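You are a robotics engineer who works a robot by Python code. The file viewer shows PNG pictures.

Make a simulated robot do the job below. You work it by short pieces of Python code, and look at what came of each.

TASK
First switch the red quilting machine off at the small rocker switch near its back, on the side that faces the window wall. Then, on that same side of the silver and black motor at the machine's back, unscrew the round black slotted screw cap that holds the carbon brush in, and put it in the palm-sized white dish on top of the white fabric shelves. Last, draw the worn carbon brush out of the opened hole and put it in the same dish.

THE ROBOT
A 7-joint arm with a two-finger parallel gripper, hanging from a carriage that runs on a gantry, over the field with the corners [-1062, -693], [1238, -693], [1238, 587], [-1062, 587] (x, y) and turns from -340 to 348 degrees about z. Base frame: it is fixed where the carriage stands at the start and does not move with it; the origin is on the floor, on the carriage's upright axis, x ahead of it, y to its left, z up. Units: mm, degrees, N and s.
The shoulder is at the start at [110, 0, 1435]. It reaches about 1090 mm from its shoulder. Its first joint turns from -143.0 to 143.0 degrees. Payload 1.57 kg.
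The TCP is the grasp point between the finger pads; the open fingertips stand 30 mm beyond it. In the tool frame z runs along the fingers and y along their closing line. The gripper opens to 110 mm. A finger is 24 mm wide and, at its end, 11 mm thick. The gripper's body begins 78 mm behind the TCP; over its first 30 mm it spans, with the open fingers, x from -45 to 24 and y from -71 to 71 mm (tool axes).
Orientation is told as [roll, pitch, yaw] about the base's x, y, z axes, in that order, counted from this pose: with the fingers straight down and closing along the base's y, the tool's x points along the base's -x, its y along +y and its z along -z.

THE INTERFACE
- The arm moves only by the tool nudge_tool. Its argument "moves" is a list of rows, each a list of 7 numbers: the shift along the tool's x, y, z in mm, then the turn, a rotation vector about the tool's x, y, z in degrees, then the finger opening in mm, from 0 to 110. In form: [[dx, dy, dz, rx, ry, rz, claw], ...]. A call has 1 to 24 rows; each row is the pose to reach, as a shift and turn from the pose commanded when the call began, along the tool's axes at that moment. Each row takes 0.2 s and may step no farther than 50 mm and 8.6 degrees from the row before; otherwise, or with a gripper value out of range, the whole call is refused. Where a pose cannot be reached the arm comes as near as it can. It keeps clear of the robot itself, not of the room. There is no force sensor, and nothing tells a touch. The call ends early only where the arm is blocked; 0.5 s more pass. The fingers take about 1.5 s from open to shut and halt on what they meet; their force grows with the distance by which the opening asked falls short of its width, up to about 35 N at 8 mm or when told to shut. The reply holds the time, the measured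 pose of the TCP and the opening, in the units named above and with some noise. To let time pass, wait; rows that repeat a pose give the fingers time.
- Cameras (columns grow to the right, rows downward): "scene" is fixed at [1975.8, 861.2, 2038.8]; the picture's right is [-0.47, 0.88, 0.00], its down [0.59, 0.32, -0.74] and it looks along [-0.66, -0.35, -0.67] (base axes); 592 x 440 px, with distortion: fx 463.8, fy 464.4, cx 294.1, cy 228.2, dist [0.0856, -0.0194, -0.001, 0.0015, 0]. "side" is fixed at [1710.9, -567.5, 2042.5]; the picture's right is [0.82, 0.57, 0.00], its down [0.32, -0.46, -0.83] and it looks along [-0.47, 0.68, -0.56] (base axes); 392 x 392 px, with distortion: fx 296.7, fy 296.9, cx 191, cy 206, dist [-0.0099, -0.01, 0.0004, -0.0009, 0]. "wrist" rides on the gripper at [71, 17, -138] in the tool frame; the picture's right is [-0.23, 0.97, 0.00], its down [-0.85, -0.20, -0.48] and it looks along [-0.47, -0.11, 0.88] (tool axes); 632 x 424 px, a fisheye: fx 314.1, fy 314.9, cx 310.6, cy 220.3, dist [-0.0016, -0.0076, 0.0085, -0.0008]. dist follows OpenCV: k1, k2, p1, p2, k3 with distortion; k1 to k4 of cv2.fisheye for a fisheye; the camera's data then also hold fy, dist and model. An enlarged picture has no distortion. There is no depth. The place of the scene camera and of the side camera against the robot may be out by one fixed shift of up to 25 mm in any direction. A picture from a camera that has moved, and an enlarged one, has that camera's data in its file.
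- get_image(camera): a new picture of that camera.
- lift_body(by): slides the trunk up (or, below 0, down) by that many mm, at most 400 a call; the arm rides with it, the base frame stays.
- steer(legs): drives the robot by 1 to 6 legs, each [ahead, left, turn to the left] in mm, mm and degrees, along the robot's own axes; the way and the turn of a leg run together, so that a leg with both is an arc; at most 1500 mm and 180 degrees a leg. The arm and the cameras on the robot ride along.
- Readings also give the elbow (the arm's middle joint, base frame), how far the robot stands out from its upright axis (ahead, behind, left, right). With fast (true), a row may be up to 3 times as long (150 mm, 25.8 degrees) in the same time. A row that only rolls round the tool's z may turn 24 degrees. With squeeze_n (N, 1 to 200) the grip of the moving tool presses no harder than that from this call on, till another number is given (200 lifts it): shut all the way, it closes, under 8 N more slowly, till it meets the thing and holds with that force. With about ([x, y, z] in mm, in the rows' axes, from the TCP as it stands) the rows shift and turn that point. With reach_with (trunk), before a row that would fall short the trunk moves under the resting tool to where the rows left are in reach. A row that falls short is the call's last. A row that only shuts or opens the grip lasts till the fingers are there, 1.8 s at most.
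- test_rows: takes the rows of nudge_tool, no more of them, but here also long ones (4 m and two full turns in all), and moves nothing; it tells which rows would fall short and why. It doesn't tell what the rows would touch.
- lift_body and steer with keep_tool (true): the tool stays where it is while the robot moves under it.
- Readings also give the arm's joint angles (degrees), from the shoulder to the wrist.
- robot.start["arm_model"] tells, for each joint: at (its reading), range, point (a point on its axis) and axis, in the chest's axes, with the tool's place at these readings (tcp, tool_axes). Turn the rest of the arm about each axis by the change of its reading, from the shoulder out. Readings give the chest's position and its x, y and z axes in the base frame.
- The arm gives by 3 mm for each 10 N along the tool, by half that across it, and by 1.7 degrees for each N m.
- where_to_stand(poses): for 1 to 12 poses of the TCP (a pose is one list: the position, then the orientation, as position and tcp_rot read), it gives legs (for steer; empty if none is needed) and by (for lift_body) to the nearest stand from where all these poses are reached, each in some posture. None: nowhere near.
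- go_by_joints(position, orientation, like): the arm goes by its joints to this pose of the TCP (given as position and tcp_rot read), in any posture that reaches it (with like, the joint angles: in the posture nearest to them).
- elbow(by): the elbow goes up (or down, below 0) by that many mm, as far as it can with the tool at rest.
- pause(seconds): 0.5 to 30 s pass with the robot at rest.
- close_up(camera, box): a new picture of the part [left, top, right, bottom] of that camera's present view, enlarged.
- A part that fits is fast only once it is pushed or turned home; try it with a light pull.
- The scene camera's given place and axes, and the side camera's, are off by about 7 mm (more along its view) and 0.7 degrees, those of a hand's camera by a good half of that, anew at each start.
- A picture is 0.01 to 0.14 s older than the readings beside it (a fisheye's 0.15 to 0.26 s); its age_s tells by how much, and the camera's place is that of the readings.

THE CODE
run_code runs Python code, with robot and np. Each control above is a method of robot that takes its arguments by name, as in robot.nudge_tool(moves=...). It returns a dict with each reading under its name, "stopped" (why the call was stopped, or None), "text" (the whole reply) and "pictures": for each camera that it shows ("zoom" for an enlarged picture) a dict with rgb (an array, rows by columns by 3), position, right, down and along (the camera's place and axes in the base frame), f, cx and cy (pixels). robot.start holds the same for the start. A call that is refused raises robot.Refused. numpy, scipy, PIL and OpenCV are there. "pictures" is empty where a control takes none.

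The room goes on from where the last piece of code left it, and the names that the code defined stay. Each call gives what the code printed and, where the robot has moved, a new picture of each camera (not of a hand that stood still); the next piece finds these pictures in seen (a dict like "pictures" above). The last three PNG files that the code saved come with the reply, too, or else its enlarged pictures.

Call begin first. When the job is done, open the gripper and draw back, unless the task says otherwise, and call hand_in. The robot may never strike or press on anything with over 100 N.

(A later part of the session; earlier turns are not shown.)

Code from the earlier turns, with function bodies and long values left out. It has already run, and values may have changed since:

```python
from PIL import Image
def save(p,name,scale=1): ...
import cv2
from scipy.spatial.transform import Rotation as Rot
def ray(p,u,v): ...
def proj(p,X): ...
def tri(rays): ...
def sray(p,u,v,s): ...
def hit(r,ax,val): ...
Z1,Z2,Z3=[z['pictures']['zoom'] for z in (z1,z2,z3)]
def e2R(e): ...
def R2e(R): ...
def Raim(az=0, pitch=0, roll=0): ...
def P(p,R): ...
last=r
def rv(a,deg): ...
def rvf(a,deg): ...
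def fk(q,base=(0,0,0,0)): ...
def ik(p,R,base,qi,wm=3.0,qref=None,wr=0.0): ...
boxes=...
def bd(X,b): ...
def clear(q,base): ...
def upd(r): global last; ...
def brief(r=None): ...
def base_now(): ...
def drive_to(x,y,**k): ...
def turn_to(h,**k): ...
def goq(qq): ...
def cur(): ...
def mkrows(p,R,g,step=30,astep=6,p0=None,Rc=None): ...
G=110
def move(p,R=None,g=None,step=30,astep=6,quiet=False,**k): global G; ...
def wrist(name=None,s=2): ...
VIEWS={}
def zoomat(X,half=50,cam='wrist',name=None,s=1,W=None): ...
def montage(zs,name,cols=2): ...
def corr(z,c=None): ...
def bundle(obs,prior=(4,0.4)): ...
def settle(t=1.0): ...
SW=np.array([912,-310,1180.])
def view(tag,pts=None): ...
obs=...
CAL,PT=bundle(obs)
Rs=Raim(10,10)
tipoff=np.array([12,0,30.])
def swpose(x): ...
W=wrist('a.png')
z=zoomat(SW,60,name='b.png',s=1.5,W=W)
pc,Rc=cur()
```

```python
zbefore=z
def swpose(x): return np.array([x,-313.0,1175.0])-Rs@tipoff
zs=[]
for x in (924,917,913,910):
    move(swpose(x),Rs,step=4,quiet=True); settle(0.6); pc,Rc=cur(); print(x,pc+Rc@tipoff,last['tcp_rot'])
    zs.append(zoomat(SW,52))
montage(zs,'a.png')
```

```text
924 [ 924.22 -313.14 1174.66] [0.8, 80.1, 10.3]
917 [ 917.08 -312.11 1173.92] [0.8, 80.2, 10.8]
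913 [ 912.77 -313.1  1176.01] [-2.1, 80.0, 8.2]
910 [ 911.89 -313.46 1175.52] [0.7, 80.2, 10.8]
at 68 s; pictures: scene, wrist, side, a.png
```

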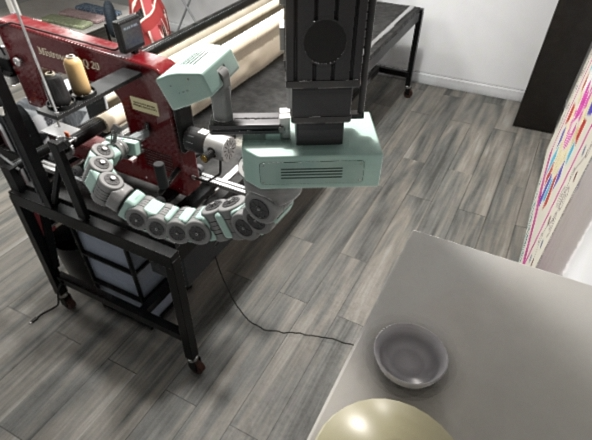

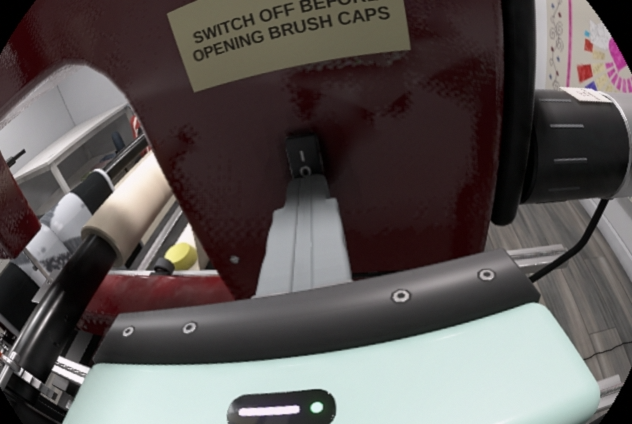

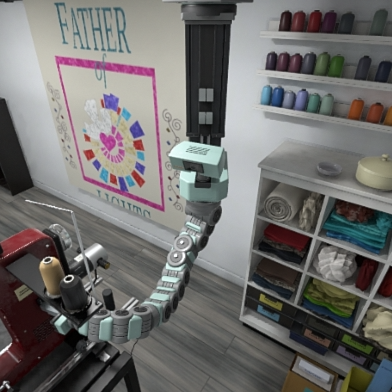

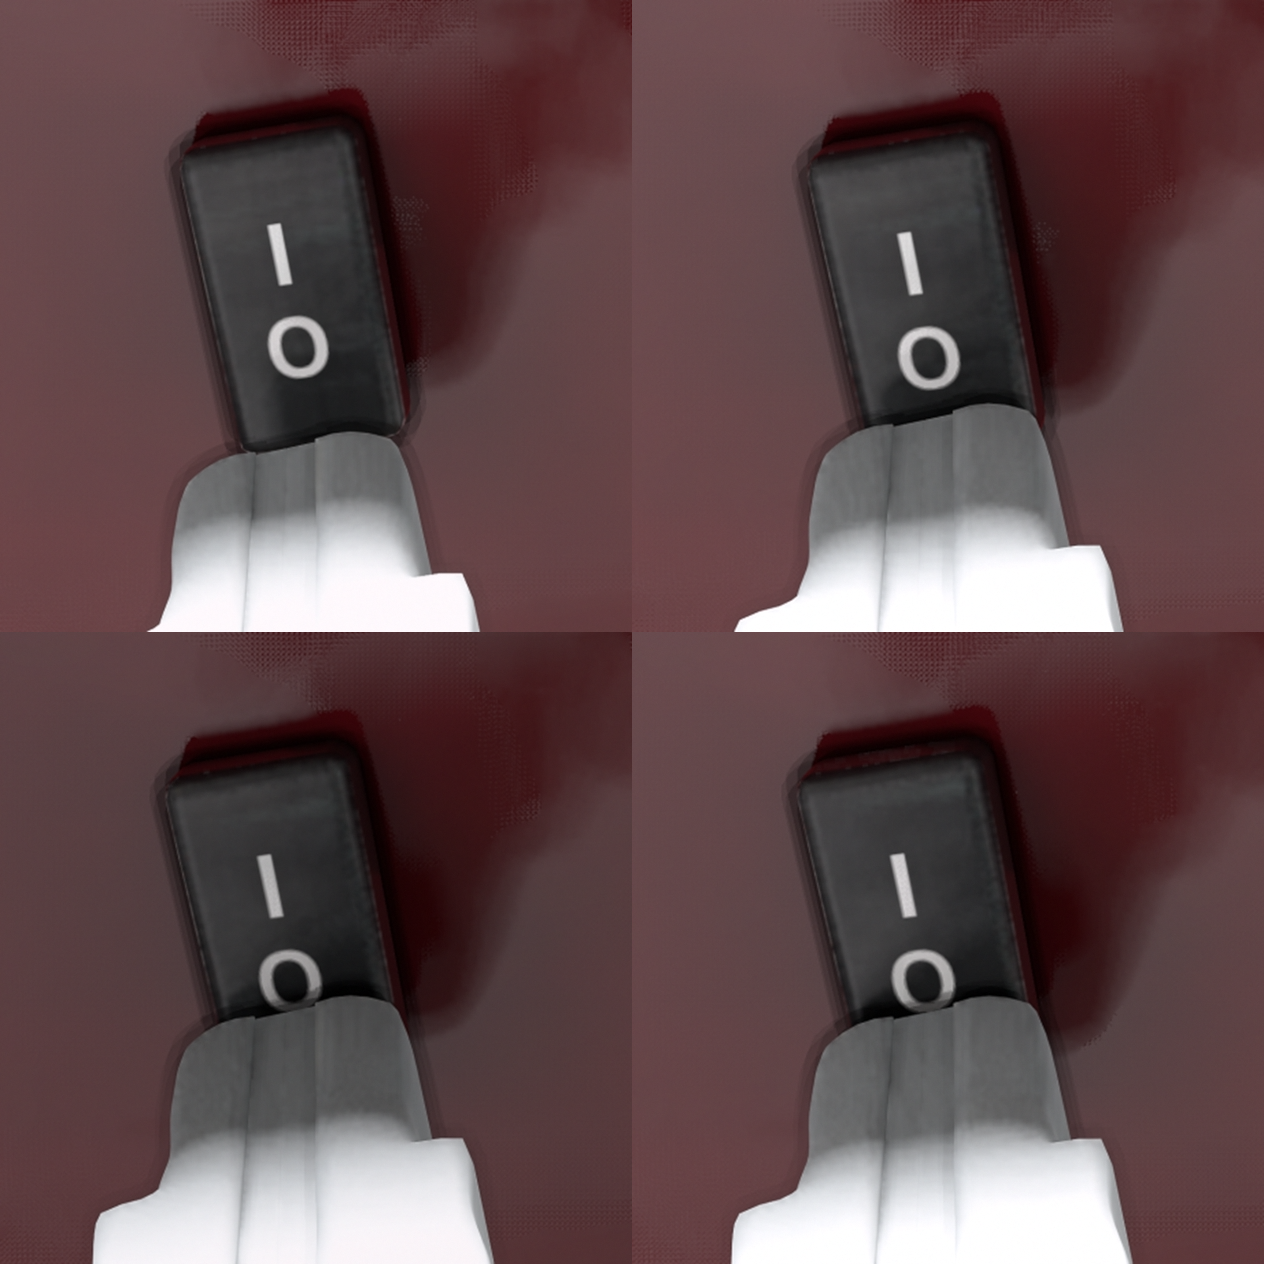

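```python
def rel(d=(0,0,0),w=(0,0,0),g=None,n=1,**k):
    global G
    if g is not None: G=g
    d=np.array(d,float);w=np.array(w,float)
    r=upd(robot.nudge_tool(moves=[[*map(float,d*i/n),*map(float,w*i/n),float(G)] for i in range(1,n+1)],**k))
    if r['stopped']: print('STOPPED',r['text'])
    return r
zs=[]
for i in range(2):
    rel(Rs.T@np.array([-2.,0,0])); settle(0.6); pc,Rc=cur(); print(pc+Rc@tipoff,last['tcp_rot']); zs.append(zoomat(SW,52))
move(swpose(945),Rs,step=8); settle(); zs.append(zoomat(SW,60)); zs.append(zbefore)
montage(zs,'a.png')
z=robot.close_up(camera='scene',box=[110,80,210,155]); save(z['pictures']['zoom'],'b.png',1.5)
```

```text
[ 909.7  -312.91 1175.22] [0.4, 80.2, 10.6]
[ 908.57 -313.27 1174.11] [0.8, 80.0, 10.9]
t 71.5 p [974.1, -306.5, 1167.8] rot [0.7, 80.2, 10.8] gap 0.0 q [30.0, 21.9, -10.5, 13.6, -93.5, -32.8, -120.4] base [1093.8, 450.0, -59.9] 1282.6 stopped None
  err [-2.05  1.01 -0.59] [0.08 0.22 0.11]
at 73 s; pictures: scene, wrist, side, a.png, b.png
```

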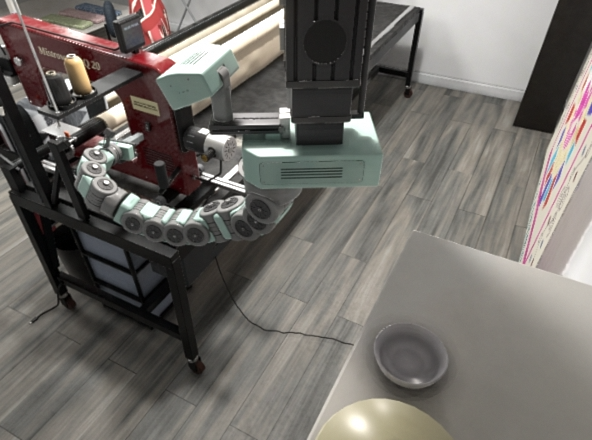

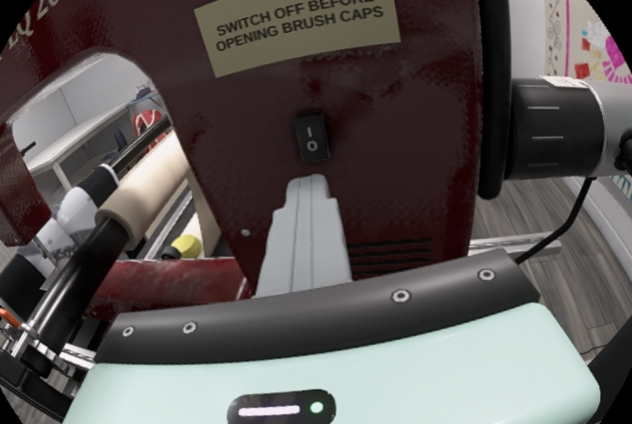

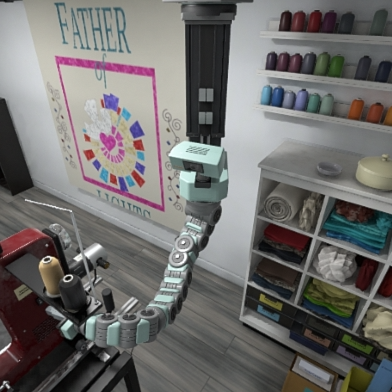

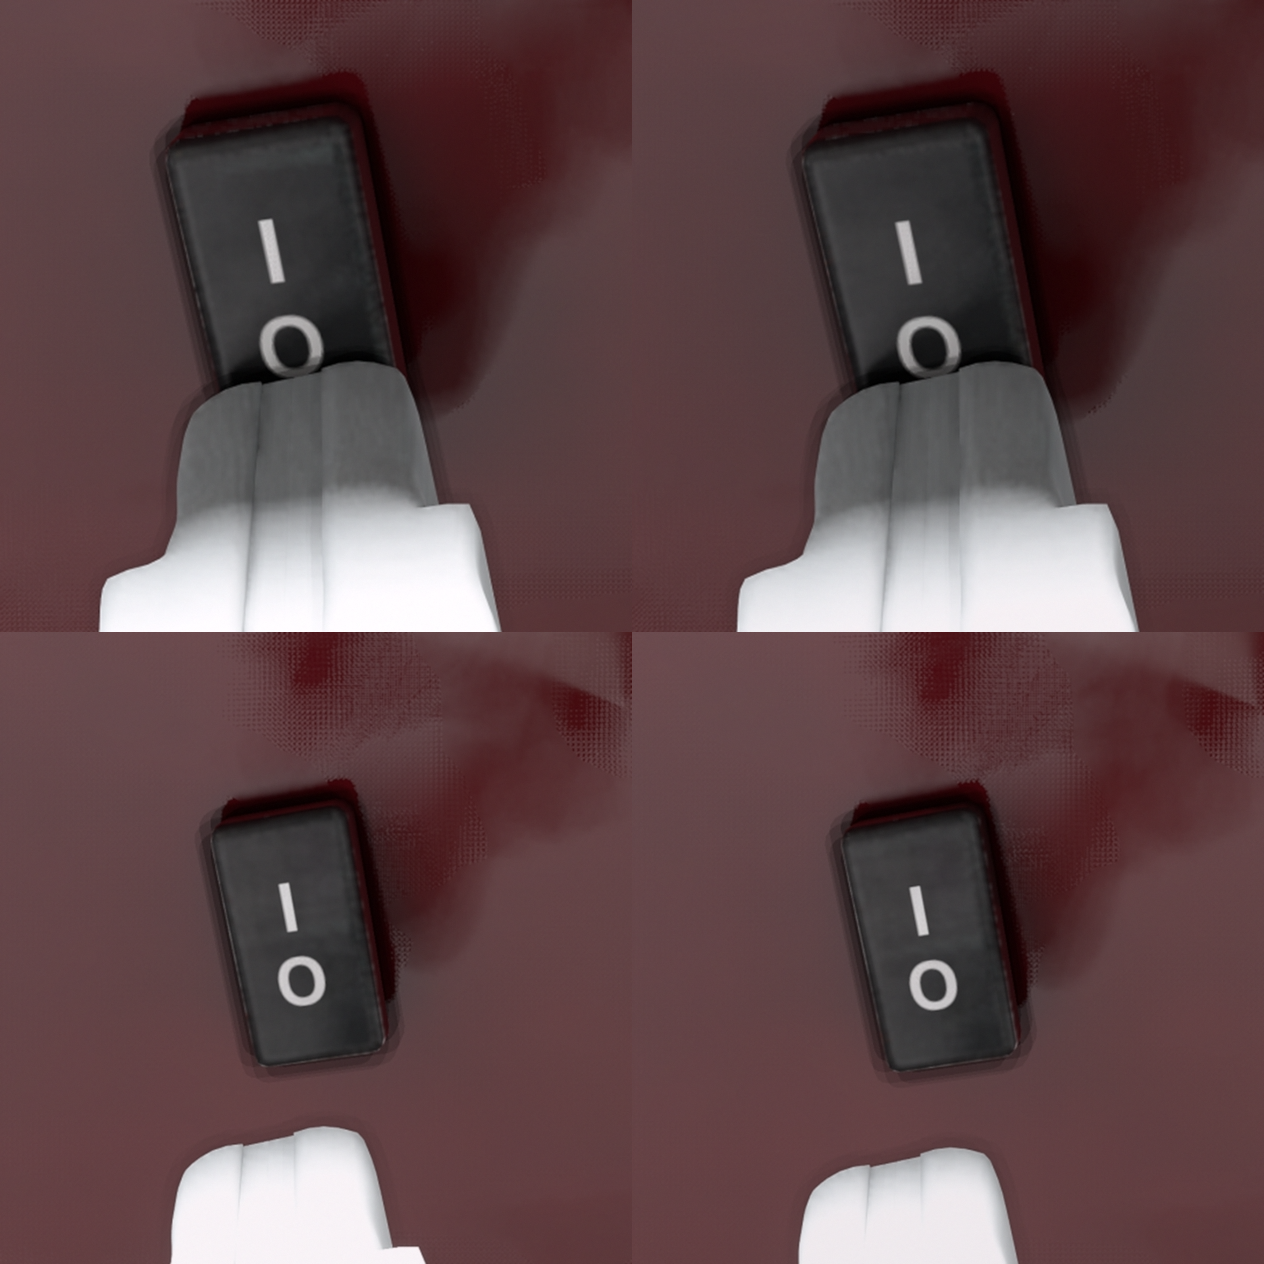

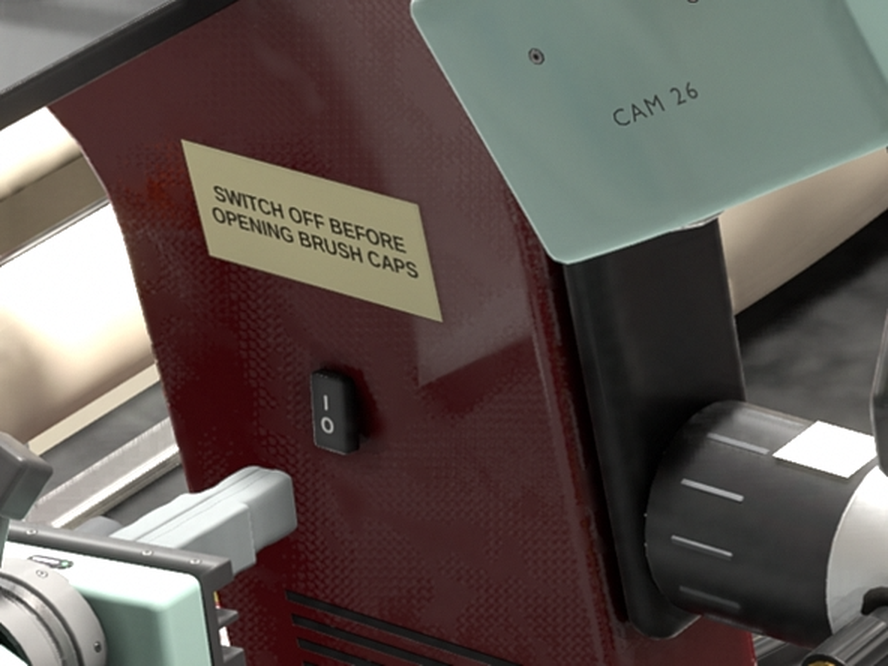

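```python
def shift_scene(za,zb,box):
    A=cv2.cvtColor(np.asarray(za['rgb']).astype(np.uint8),cv2.COLOR_RGB2GRAY).astype(np.float32);B=cv2.cvtColor(np.asarray(zb['rgb']).astype(np.uint8),cv2.COLOR_RGB2GRAY).astype(np.float32)
    s=4;A=cv2.resize(A,None,fx=s,fy=s,interpolation=cv2.INTER_CUBIC);B=cv2.resize(B,None,fx=s,fy=s,interpolation=cv2.INTER_CUBIC)
    l,t,r_,b=[int(a*s) for a in box]; m=cv2.matchTemplate(B,A[t:b,l:r_],cv2.TM_CCOEFF_NORMED); _,mx,_,loc=cv2.minMaxLoc(m)
    return (loc[0]-l)/s,(loc[1]-t)/s,mx
def machine_shift():
    z=robot.close_up(camera='scene',box=[110,80,210,155])['pictures']['zoom']
    du,dv,mx=shift_scene(Z1,z,(112,90,270,205)); c=(200,150)
    a=hit(ray(Z1,*c),2,1268); b=hit(ray(z,c[0]+du,c[1]+dv),2,1268); return b-a,mx,z
print(machine_shift()[:2])
Rs=Raim(6,-3)
def swpose(x): return np.array([x,-312.5,1173.0])-Rs@tipoff
for x in (945,900):
    q,e=ik(swpose(x),Rs,base_now(),np.array(last['joint angles']),qref=np.array(last['joint angles']),wr=0.05); print(swpose(x),q,e,clear(q,base_now()))
move(swpose(935),Rs,step=8,astep=3); settle(); move(swpose(918),Rs,step=4); settle(); pc,Rc=cur(); print(pc+Rc@tipoff)
z=zoomat(SW,52,name='a.png',s=1.5)
save(machine_shift()[2],'b.png',1.5)
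```

```text
(array([-2.51,  0.07,  0.  ]), 0.9959608912467957)
[ 974.17 -309.43 1159.45] [  24.67   21.97   -5.68    9.83 -100.    -32.46 -106.18] 0.06142449137591347 ('harm', 94)
[ 929.17 -309.43 1159.45] [  28.85   21.47   -5.72   10.64  -99.22  -30.99 -107.56] 0.04398853673718756 ('harm', 73)
t 73.9 p [963.2, -310.2, 1162.3] rot [-176.2, 87.2, -170.5] gap 0.0 q [25.8, 22.0, -5.9, 10.1, -99.9, -32.2, -106.8] base [1093.8, 450.0, -60.0] 1282.6 stopped None
  err [-0.97 -0.77  2.85] [-0.16 -0.22 -0.3 ]
t 76.3 p [948.9, -309.1, 1158.7] rot [174.2, 87.1, -179.8] gap 0.0 q [26.4, 21.4, -5.4, 10.8, -99.4, -31.5, -108.4] base [1093.8, 450.0, -59.9] 1282.6 stopped None
  err [ 1.73  0.33 -0.75] [ 0.3  -0.08 -0.01]
[ 919.74 -312.28 1172.25]
at 77 s; pictures: scene, wrist, side, a.png, b.png
```

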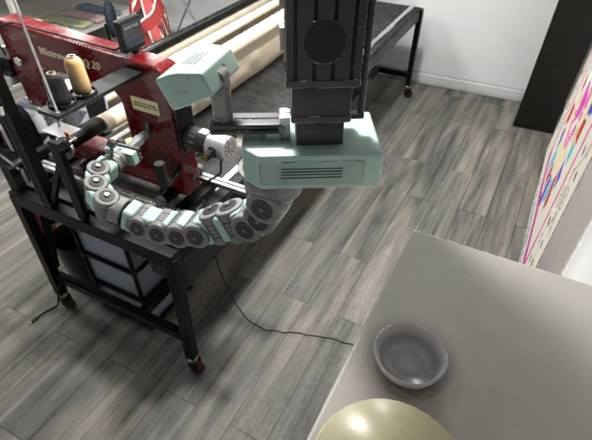

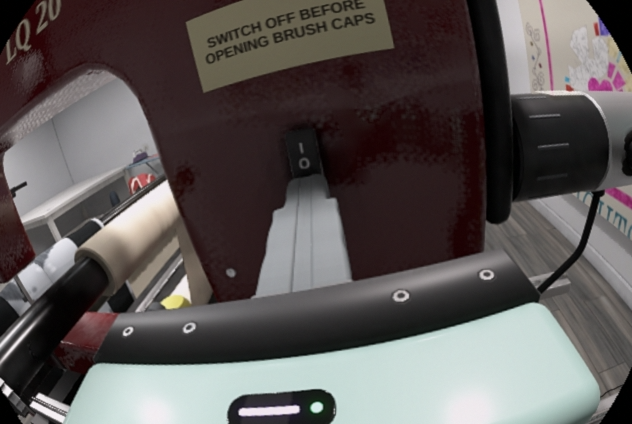

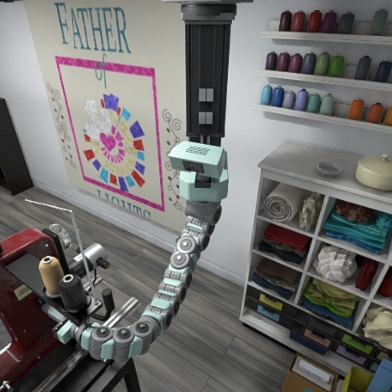

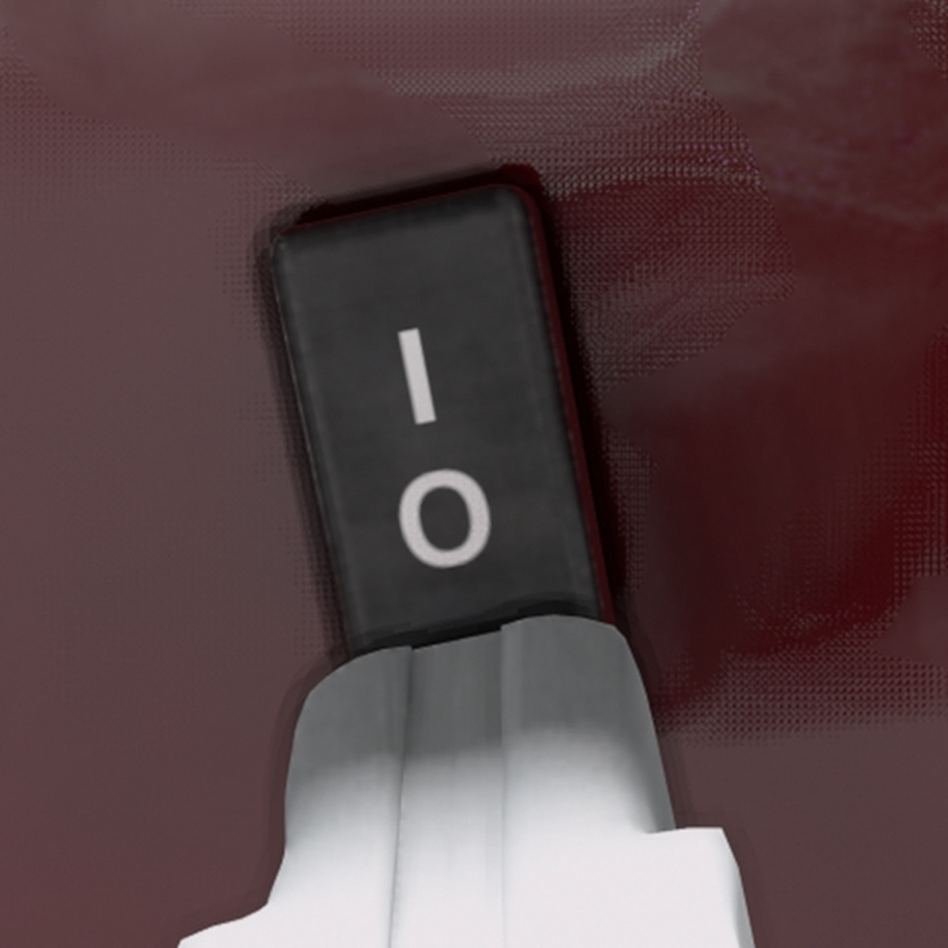

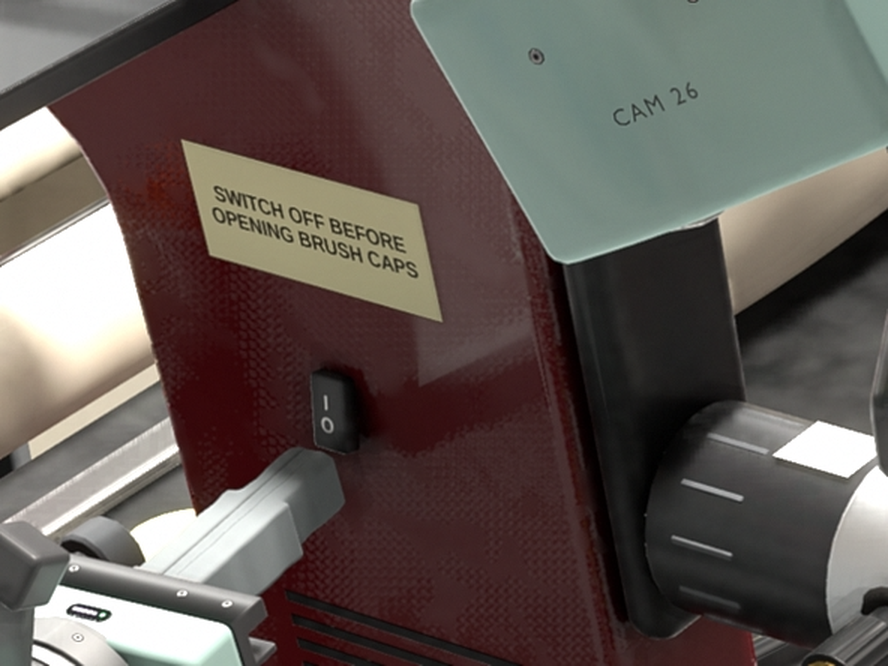

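```python
zb2=z
rel(Rs.T@np.array([-14.,0,0]),n=2); settle(0.5); pc,Rc=cur(); print(pc+Rc@tipoff); za=zoomat(SW,52)
rel(Rs.T@np.array([14.,0,0]),n=2); settle(); zc=zoomat(SW,52)
d,mx,zz=machine_shift(); print(d,mx)
montage([zb2,za,zc],'a.png'); save(zz,'b.png',1.5)
```

```text
[ 905.31 -312.33 1173.1 ]
[-2.51  0.07  0.  ] 0.9960780143737793
at 80 s; pictures: scene, wrist, side, a.png, b.png
```

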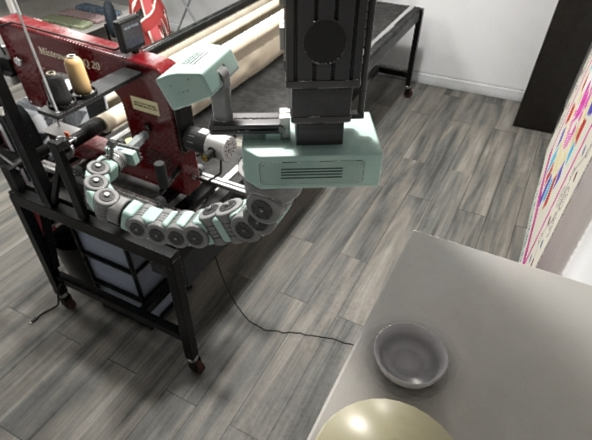

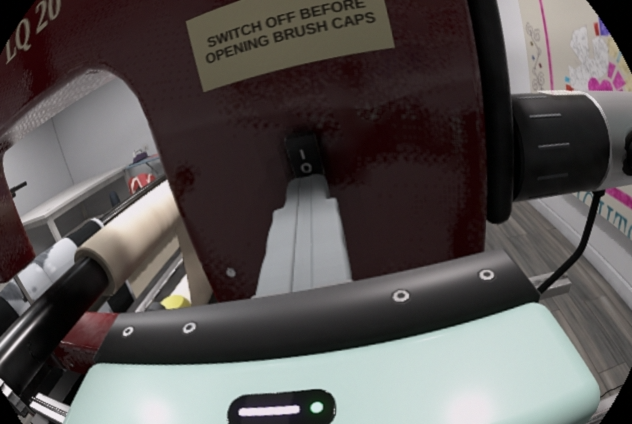

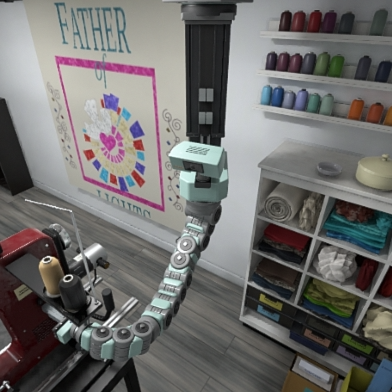

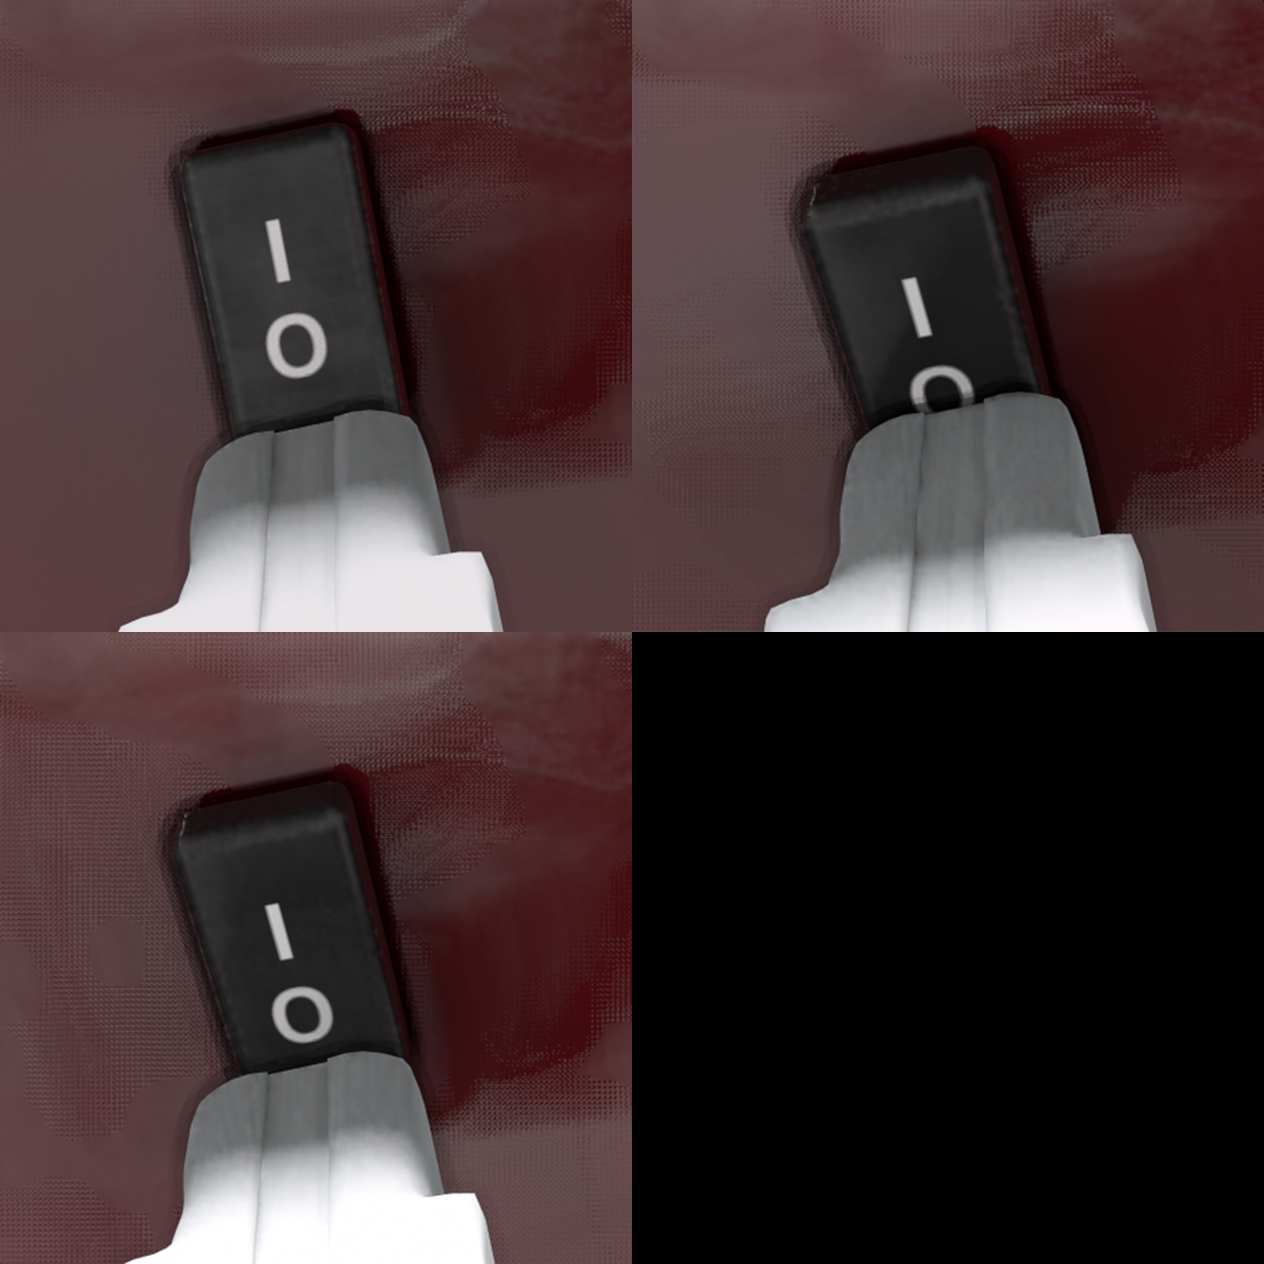

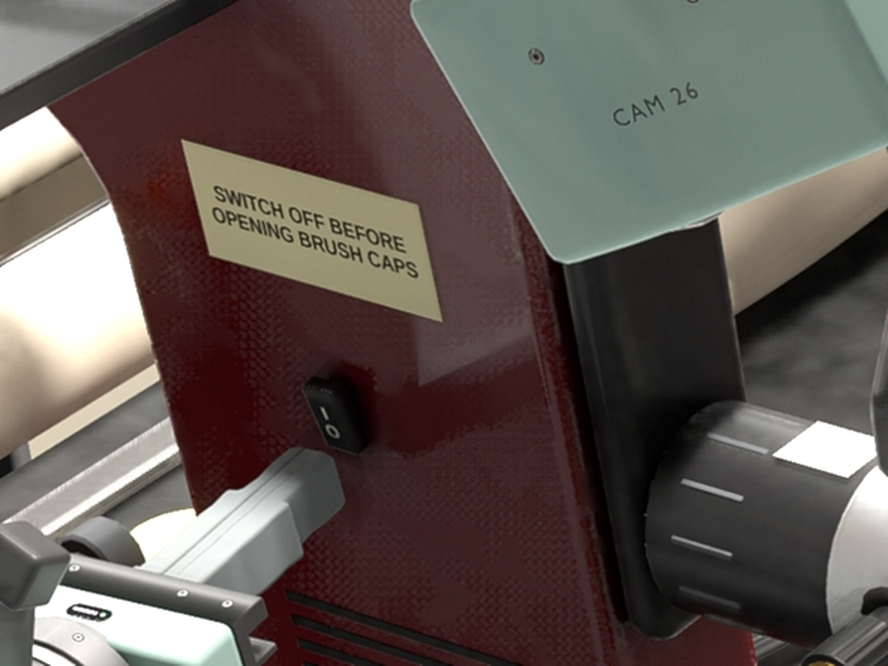

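```python
move([1130,-295,1185],Raim(12,0),step=25); 
move([1140,-43,1170],Raim(8,0),step=30); settle()
z=robot.close_up(camera='scene',box=[95,0,175,60]); save(z['pictures']['zoom'],'a.png',1)
z=corr(VIEWS['v1'][1]); 
for uv in [(222,350),(353,336),(281,276),(292,407)]: print(hit(ray(z,*uv),0,945)-PT['cap'])
z=corr(VIEWS['v6'][2])
# overlay rings on the v6 view
im=np.asarray(z['rgb']).astype(np.uint8).copy(); im=cv2.resize(im,None,fx=2,fy=2,interpolation=cv2.INTER_CUBIC)
for dx,col in [(0,(255,0,0)),(-10,(0,255,0)),(-20,(0,128,255)),(-30,(255,255,0)),(-40,(255,0,255))]:
    for a in np.radians(np.arange(0,360,6)):
        u=proj(z,PT['cap']+[dx,14.5*np.cos(a),14.5*np.sin(a)]); cv2.circle(im,(int(u[0]*2),int(u[1]*2)),1,col,-1)
Image.fromarray(im[:700,500:]).save('b.png')
z=corr(VIEWS['v6'][2]); print([hit(ray(z,*uv),2,1163)-PT['ht'] for uv in [(157,350),(417,368)]])
```

```text
t 82.5 p [1131.4, -296.2, 1186.7] rot [-69.3, 89.8, -57.5] gap 0.0 q [20.4, 23.4, -13.3, 9.0, -105.7, -36.4, -108.9] base [1093.8, 450.0, -60.0] 1283.4 stopped None
  err [ 1.4 -1.2  1.7] [-0.17 -0.11 -0.2 ]
t 84.8 p [1135.6, -42.8, 1167.3] rot [60.0, 89.9, 68.4] gap 0.0 q [-0.4, 11.2, -17.4, 26.1, -139.6, -32.4, -135.6] base [1093.8, 450.0, -59.9] 1283.4 stopped None
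  err [-4.4  0.2 -2.7] [ 0.09 -0.04  0.4 ]
[ -0.85 -15.39  -0.  ]
[-0.85 13.96 -0.24]
[-0.85 -0.09 14.85]
[ -0.85  -1.25 -14.92]
[array([ -6.65, -17.15,  -1.83]), array([ 7.74, 15.61, -1.83])]
at 86 s; pictures: scene, wrist, side, a.png, b.png
```

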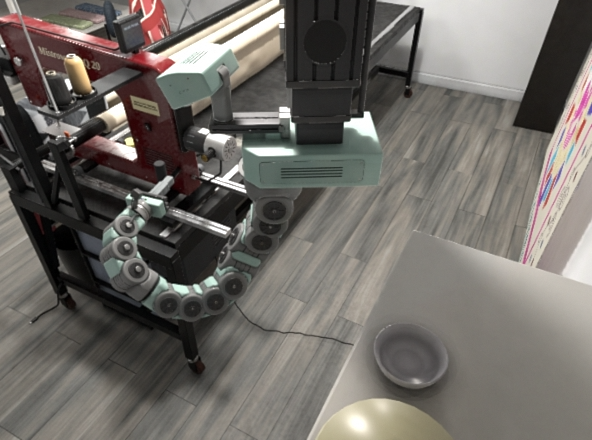

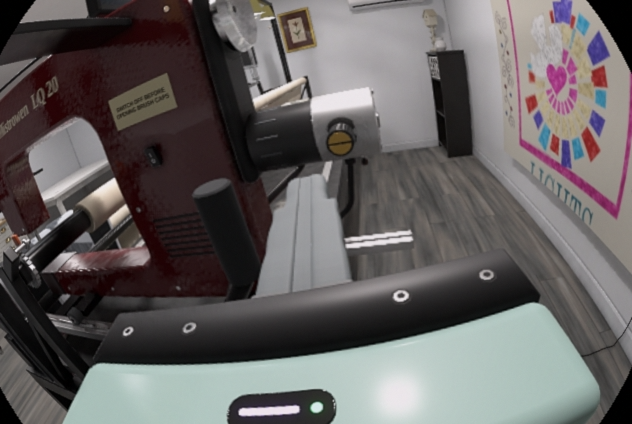

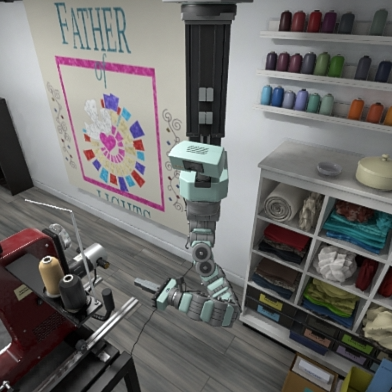

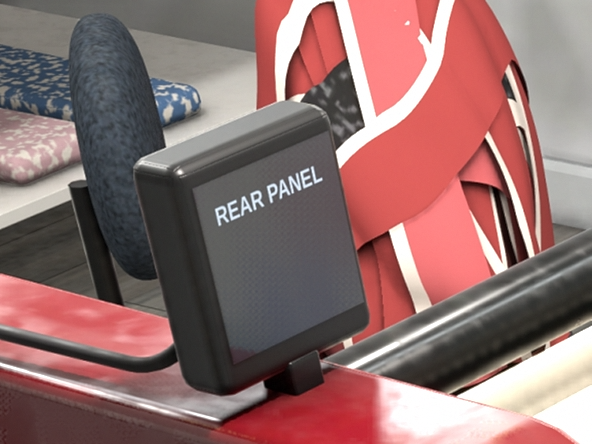

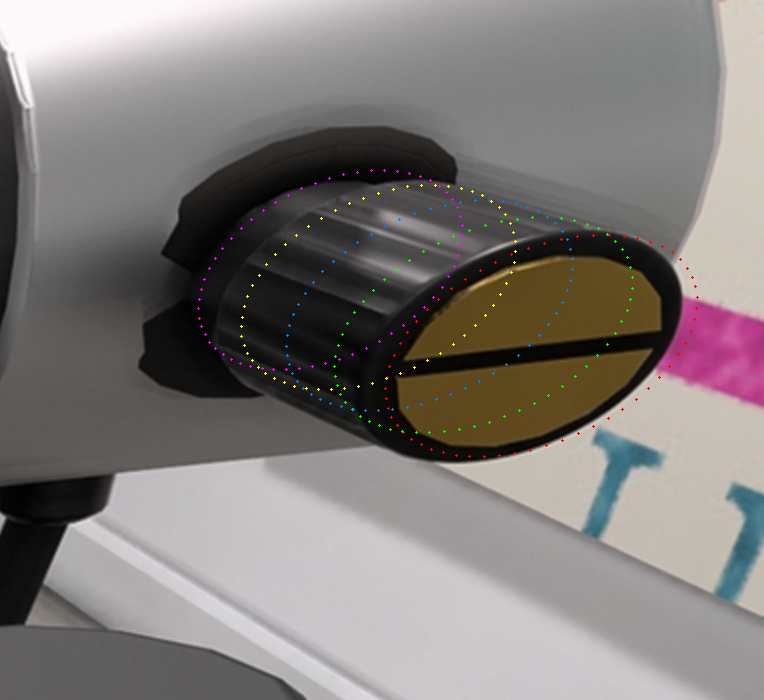

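```python
CAP=PT['cap']+[-2.5,0,0]
def fine(p,R,tol=0.5,n=3):
    for i in range(n):
        settle(0.6); pc,Rc=cur(); e=np.linalg.norm(pc-p); ea=np.linalg.norm(Rot.from_matrix(Rc@R.T).as_rotvec(degrees=True))
        if e<tol and ea<0.35: break
        move(p,R,quiet=True)
    else: settle(0.6)
    pc,Rc=cur(); print('fine',pc,Rot.from_matrix(Rc@R.T).as_rotvec(degrees=True),last['joint angles'])
def gold(z):
    im=np.asarray(z['rgb']).astype(np.uint8); h=cv2.cvtColor(im,cv2.COLOR_RGB2HSV)
    m=((h[...,0]>12)&(h[...,0]<30)&(h[...,1]>110)&(h[...,2]>45)).astype(np.uint8)
    m=cv2.morphologyEx(m,cv2.MORPH_OPEN,np.ones((3,3),np.uint8))
    n,lab,st,ce=cv2.connectedComponentsWithStats(m); idx=np.argsort(-st[1:,4])[:2]+1
    pts=np.argwhere(np.isin(lab,idx))[:,::-1].astype(np.int32); hull=cv2.convexHull(pts); M=cv2.moments(hull)
    return (M['m10']/M['m00'],M['m01']/M['m00']),ce[idx],M['m00']
def roll(deg,step=12,feed=0):
    n=int(np.ceil(abs(deg)/step)); return rel((0,0,feed),(0,0,-deg),n=n)
move([1060,CAP[1],CAP[2]],Raim(0,0),g=50); 
pre=np.array([990,CAP[1],CAP[2]]); move(pre,Raim(0,0),step=15); fine(pre,Raim())
zs=[zoomat(CAP,60)]; print(gold(zs[-1]))
z=robot.close_up(camera='side',box=[60,230,170,340]); save(z['pictures']['zoom'],'b.png',2)
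save(zs[-1],'a.png')
```

```text
t 86.9 p [1062.8, -42.9, 1151.0] rot [-159.7, 89.9, -159.7] gap 50.3 q [8.4, 10.6, -15.0, 26.3, -134.7, -32.6, -135.0] base [1093.8, 450.0, -59.9] 1283.4 stopped None
  err [ 2.8  -0.38  0.27] [-0.03  0.09 -0.  ]
t 88.3 p [990.2, -43.0, 1151.3] rot [-154.6, 89.9, -154.7] gap 50.3 q [16.8, 9.5, -16.9, 28.4, -131.6, -28.7, -137.0] base [1093.8, 450.0, -59.9] 1283.0 stopped None
  err [ 0.2  -0.48  0.57] [-0.04  0.09 -0.1 ]
fine [ 988.9  -42.5 1151.6] [-0.05  0.19  0.1 ] [16.7, 9.5, -16.9, 28.5, -131.6, -28.6, -137.1]
((314.7317680962875, 329.1554952816861), array([[304.65, 287.46],
       [325.59, 374.92]]), 29495.0)
at 92 s; pictures: scene, wrist, side, b.png, a.png
```

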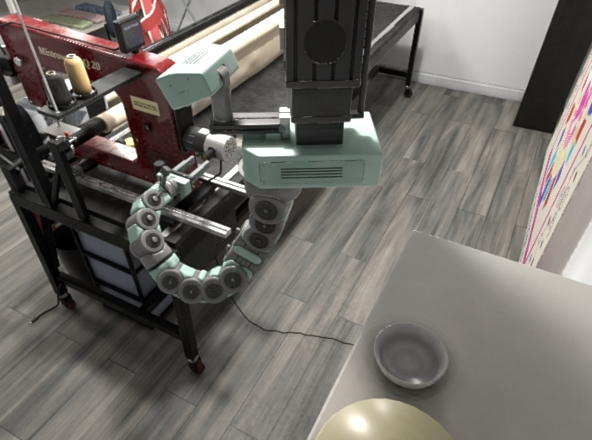

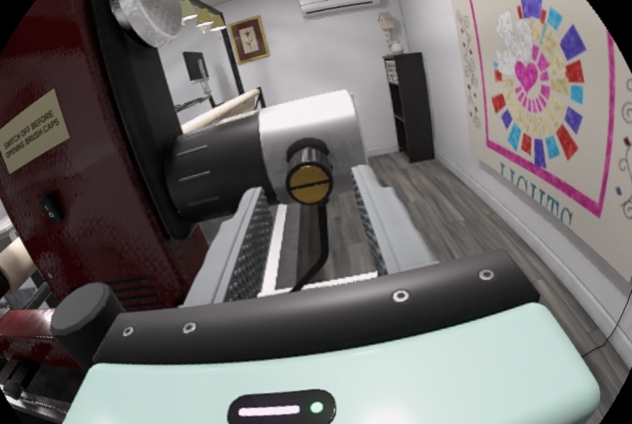

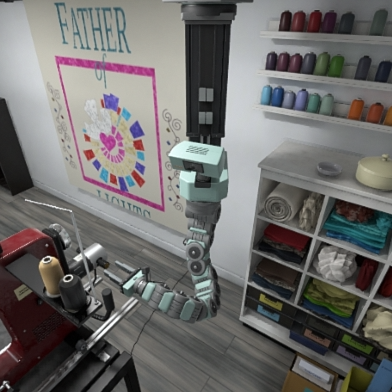

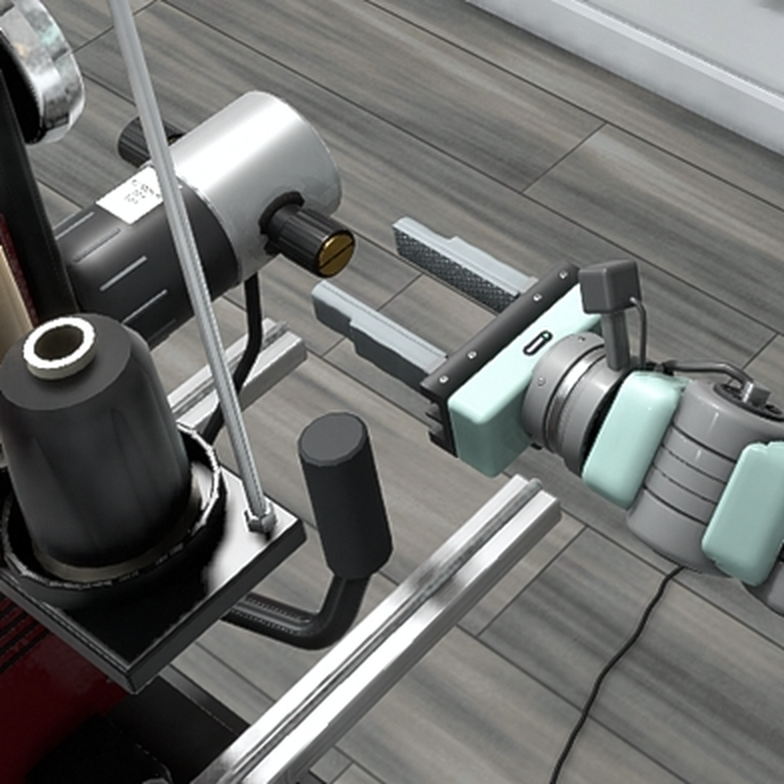

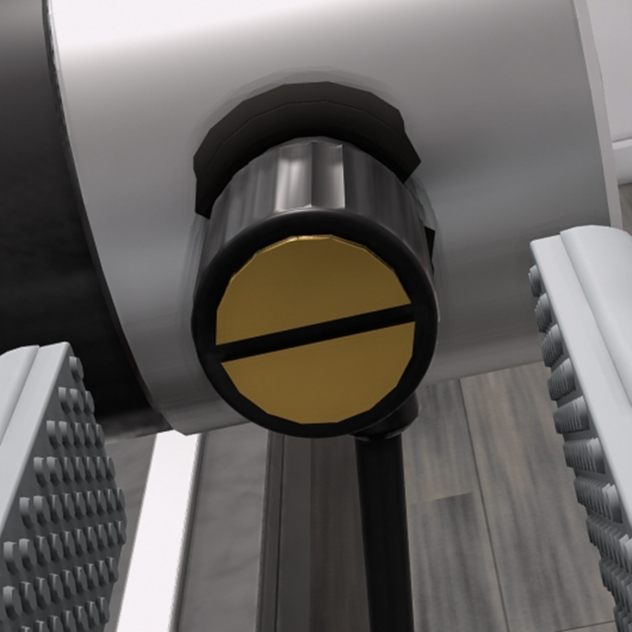

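```python
CAPZ=[zs[0]]
for a in (-65,-65,-65):
    roll(a); settle(0.8); brief(); CAPZ.append(zoomat(CAP,60))
def capray(z):
    zc=corr(z); im=np.asarray(z['rgb']).astype(np.uint8); h=cv2.cvtColor(im,cv2.COLOR_RGB2HSV)
    m=((h[...,0]>12)&(h[...,0]<30)&(h[...,1]>110)&(h[...,2]>45)).astype(np.uint8); m=cv2.morphologyEx(m,cv2.MORPH_OPEN,np.ones((3,3),np.uint8))
    n,lab,st,ce=cv2.connectedComponentsWithStats(m); idx=np.argsort(-st[1:,4])[:2]+1
    hull=cv2.convexHull(np.argwhere(np.isin(lab,idx))[:,::-1].astype(np.int32))[:,0]
    Q=np.array([hit(ray(zc,*u),0,CAP[0]) for u in hull])[:,1:]-CAP[1:]; M=cv2.moments((Q*100).astype(np.int32)); c=np.array([M['m10'],M['m01']])/M['m00']/100
    X=CAP+[0,*c]; d=X-zc['position']; C2=[hit(ray(zc,*ce[i]),0,CAP[0]) for i in idx]; v=C2[0]-C2[1]
    return (zc['position'],d/np.linalg.norm(d)),X,np.sqrt(M['m00']/np.pi)/100,np.degrees(np.arctan2(-v[1],v[2]))%180
for z in CAPZ: print(capray(z)[1:])
print(tri([capray(z)[0] for z in CAPZ]))
montage(CAPZ,'a.png')
z=robot.close_up(camera='side',box=[60,230,170,340]); save(z['pictures']['zoom'],'b.png',2)
```

```text
t 94.8 p [988.9, -42.6, 1152.0] rot [-90.3, 24.9, -90.2] gap 50.3 q [10.1, 9.5, -5.9, 28.8, -117.0, -32.2, -78.5] base [1093.8, 450.0, -59.9] 1282.7 stopped None
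t 97.3 p [988.5, -41.1, 1150.7] rot [-90.2, -40.4, -89.9] gap 50.3 q [7.3, 9.3, -1.2, 28.9, -110.8, -34.1, -15.0] base [1093.8, 450.0, -59.9] 1282.5 stopped None
t 99.8 p [989.5, -42.1, 1151.9] rot [89.9, -74.8, 89.8] gap 50.3 q [8.2, 9.4, -2.5, 28.8, -112.5, -33.6, 50.3] base [1093.8, 450.0, -59.9] 1282.8 stopped None
(array([ 943.35,  -42.78, 1150.35]), np.float64(12.391393836337507), np.float64(179.69581517657485))
(array([ 943.35,  -42.71, 1150.67]), np.float64(12.356859599543068), np.float64(0.020829046901977382))
(array([ 943.35,  -44.4 , 1150.75]), np.float64(12.37341976425207), np.float64(0.5882002732919034))
(array([ 943.35,  -42.77, 1150.61]), np.float64(12.28102972542826), np.float64(179.0202944177499))
(array([ 943.92,  -43.09, 1150.54]), array([0.36, 0.58, 1.13, 0.25]))
at 100 s; pictures: scene, wrist, side, a.png, b.png
```

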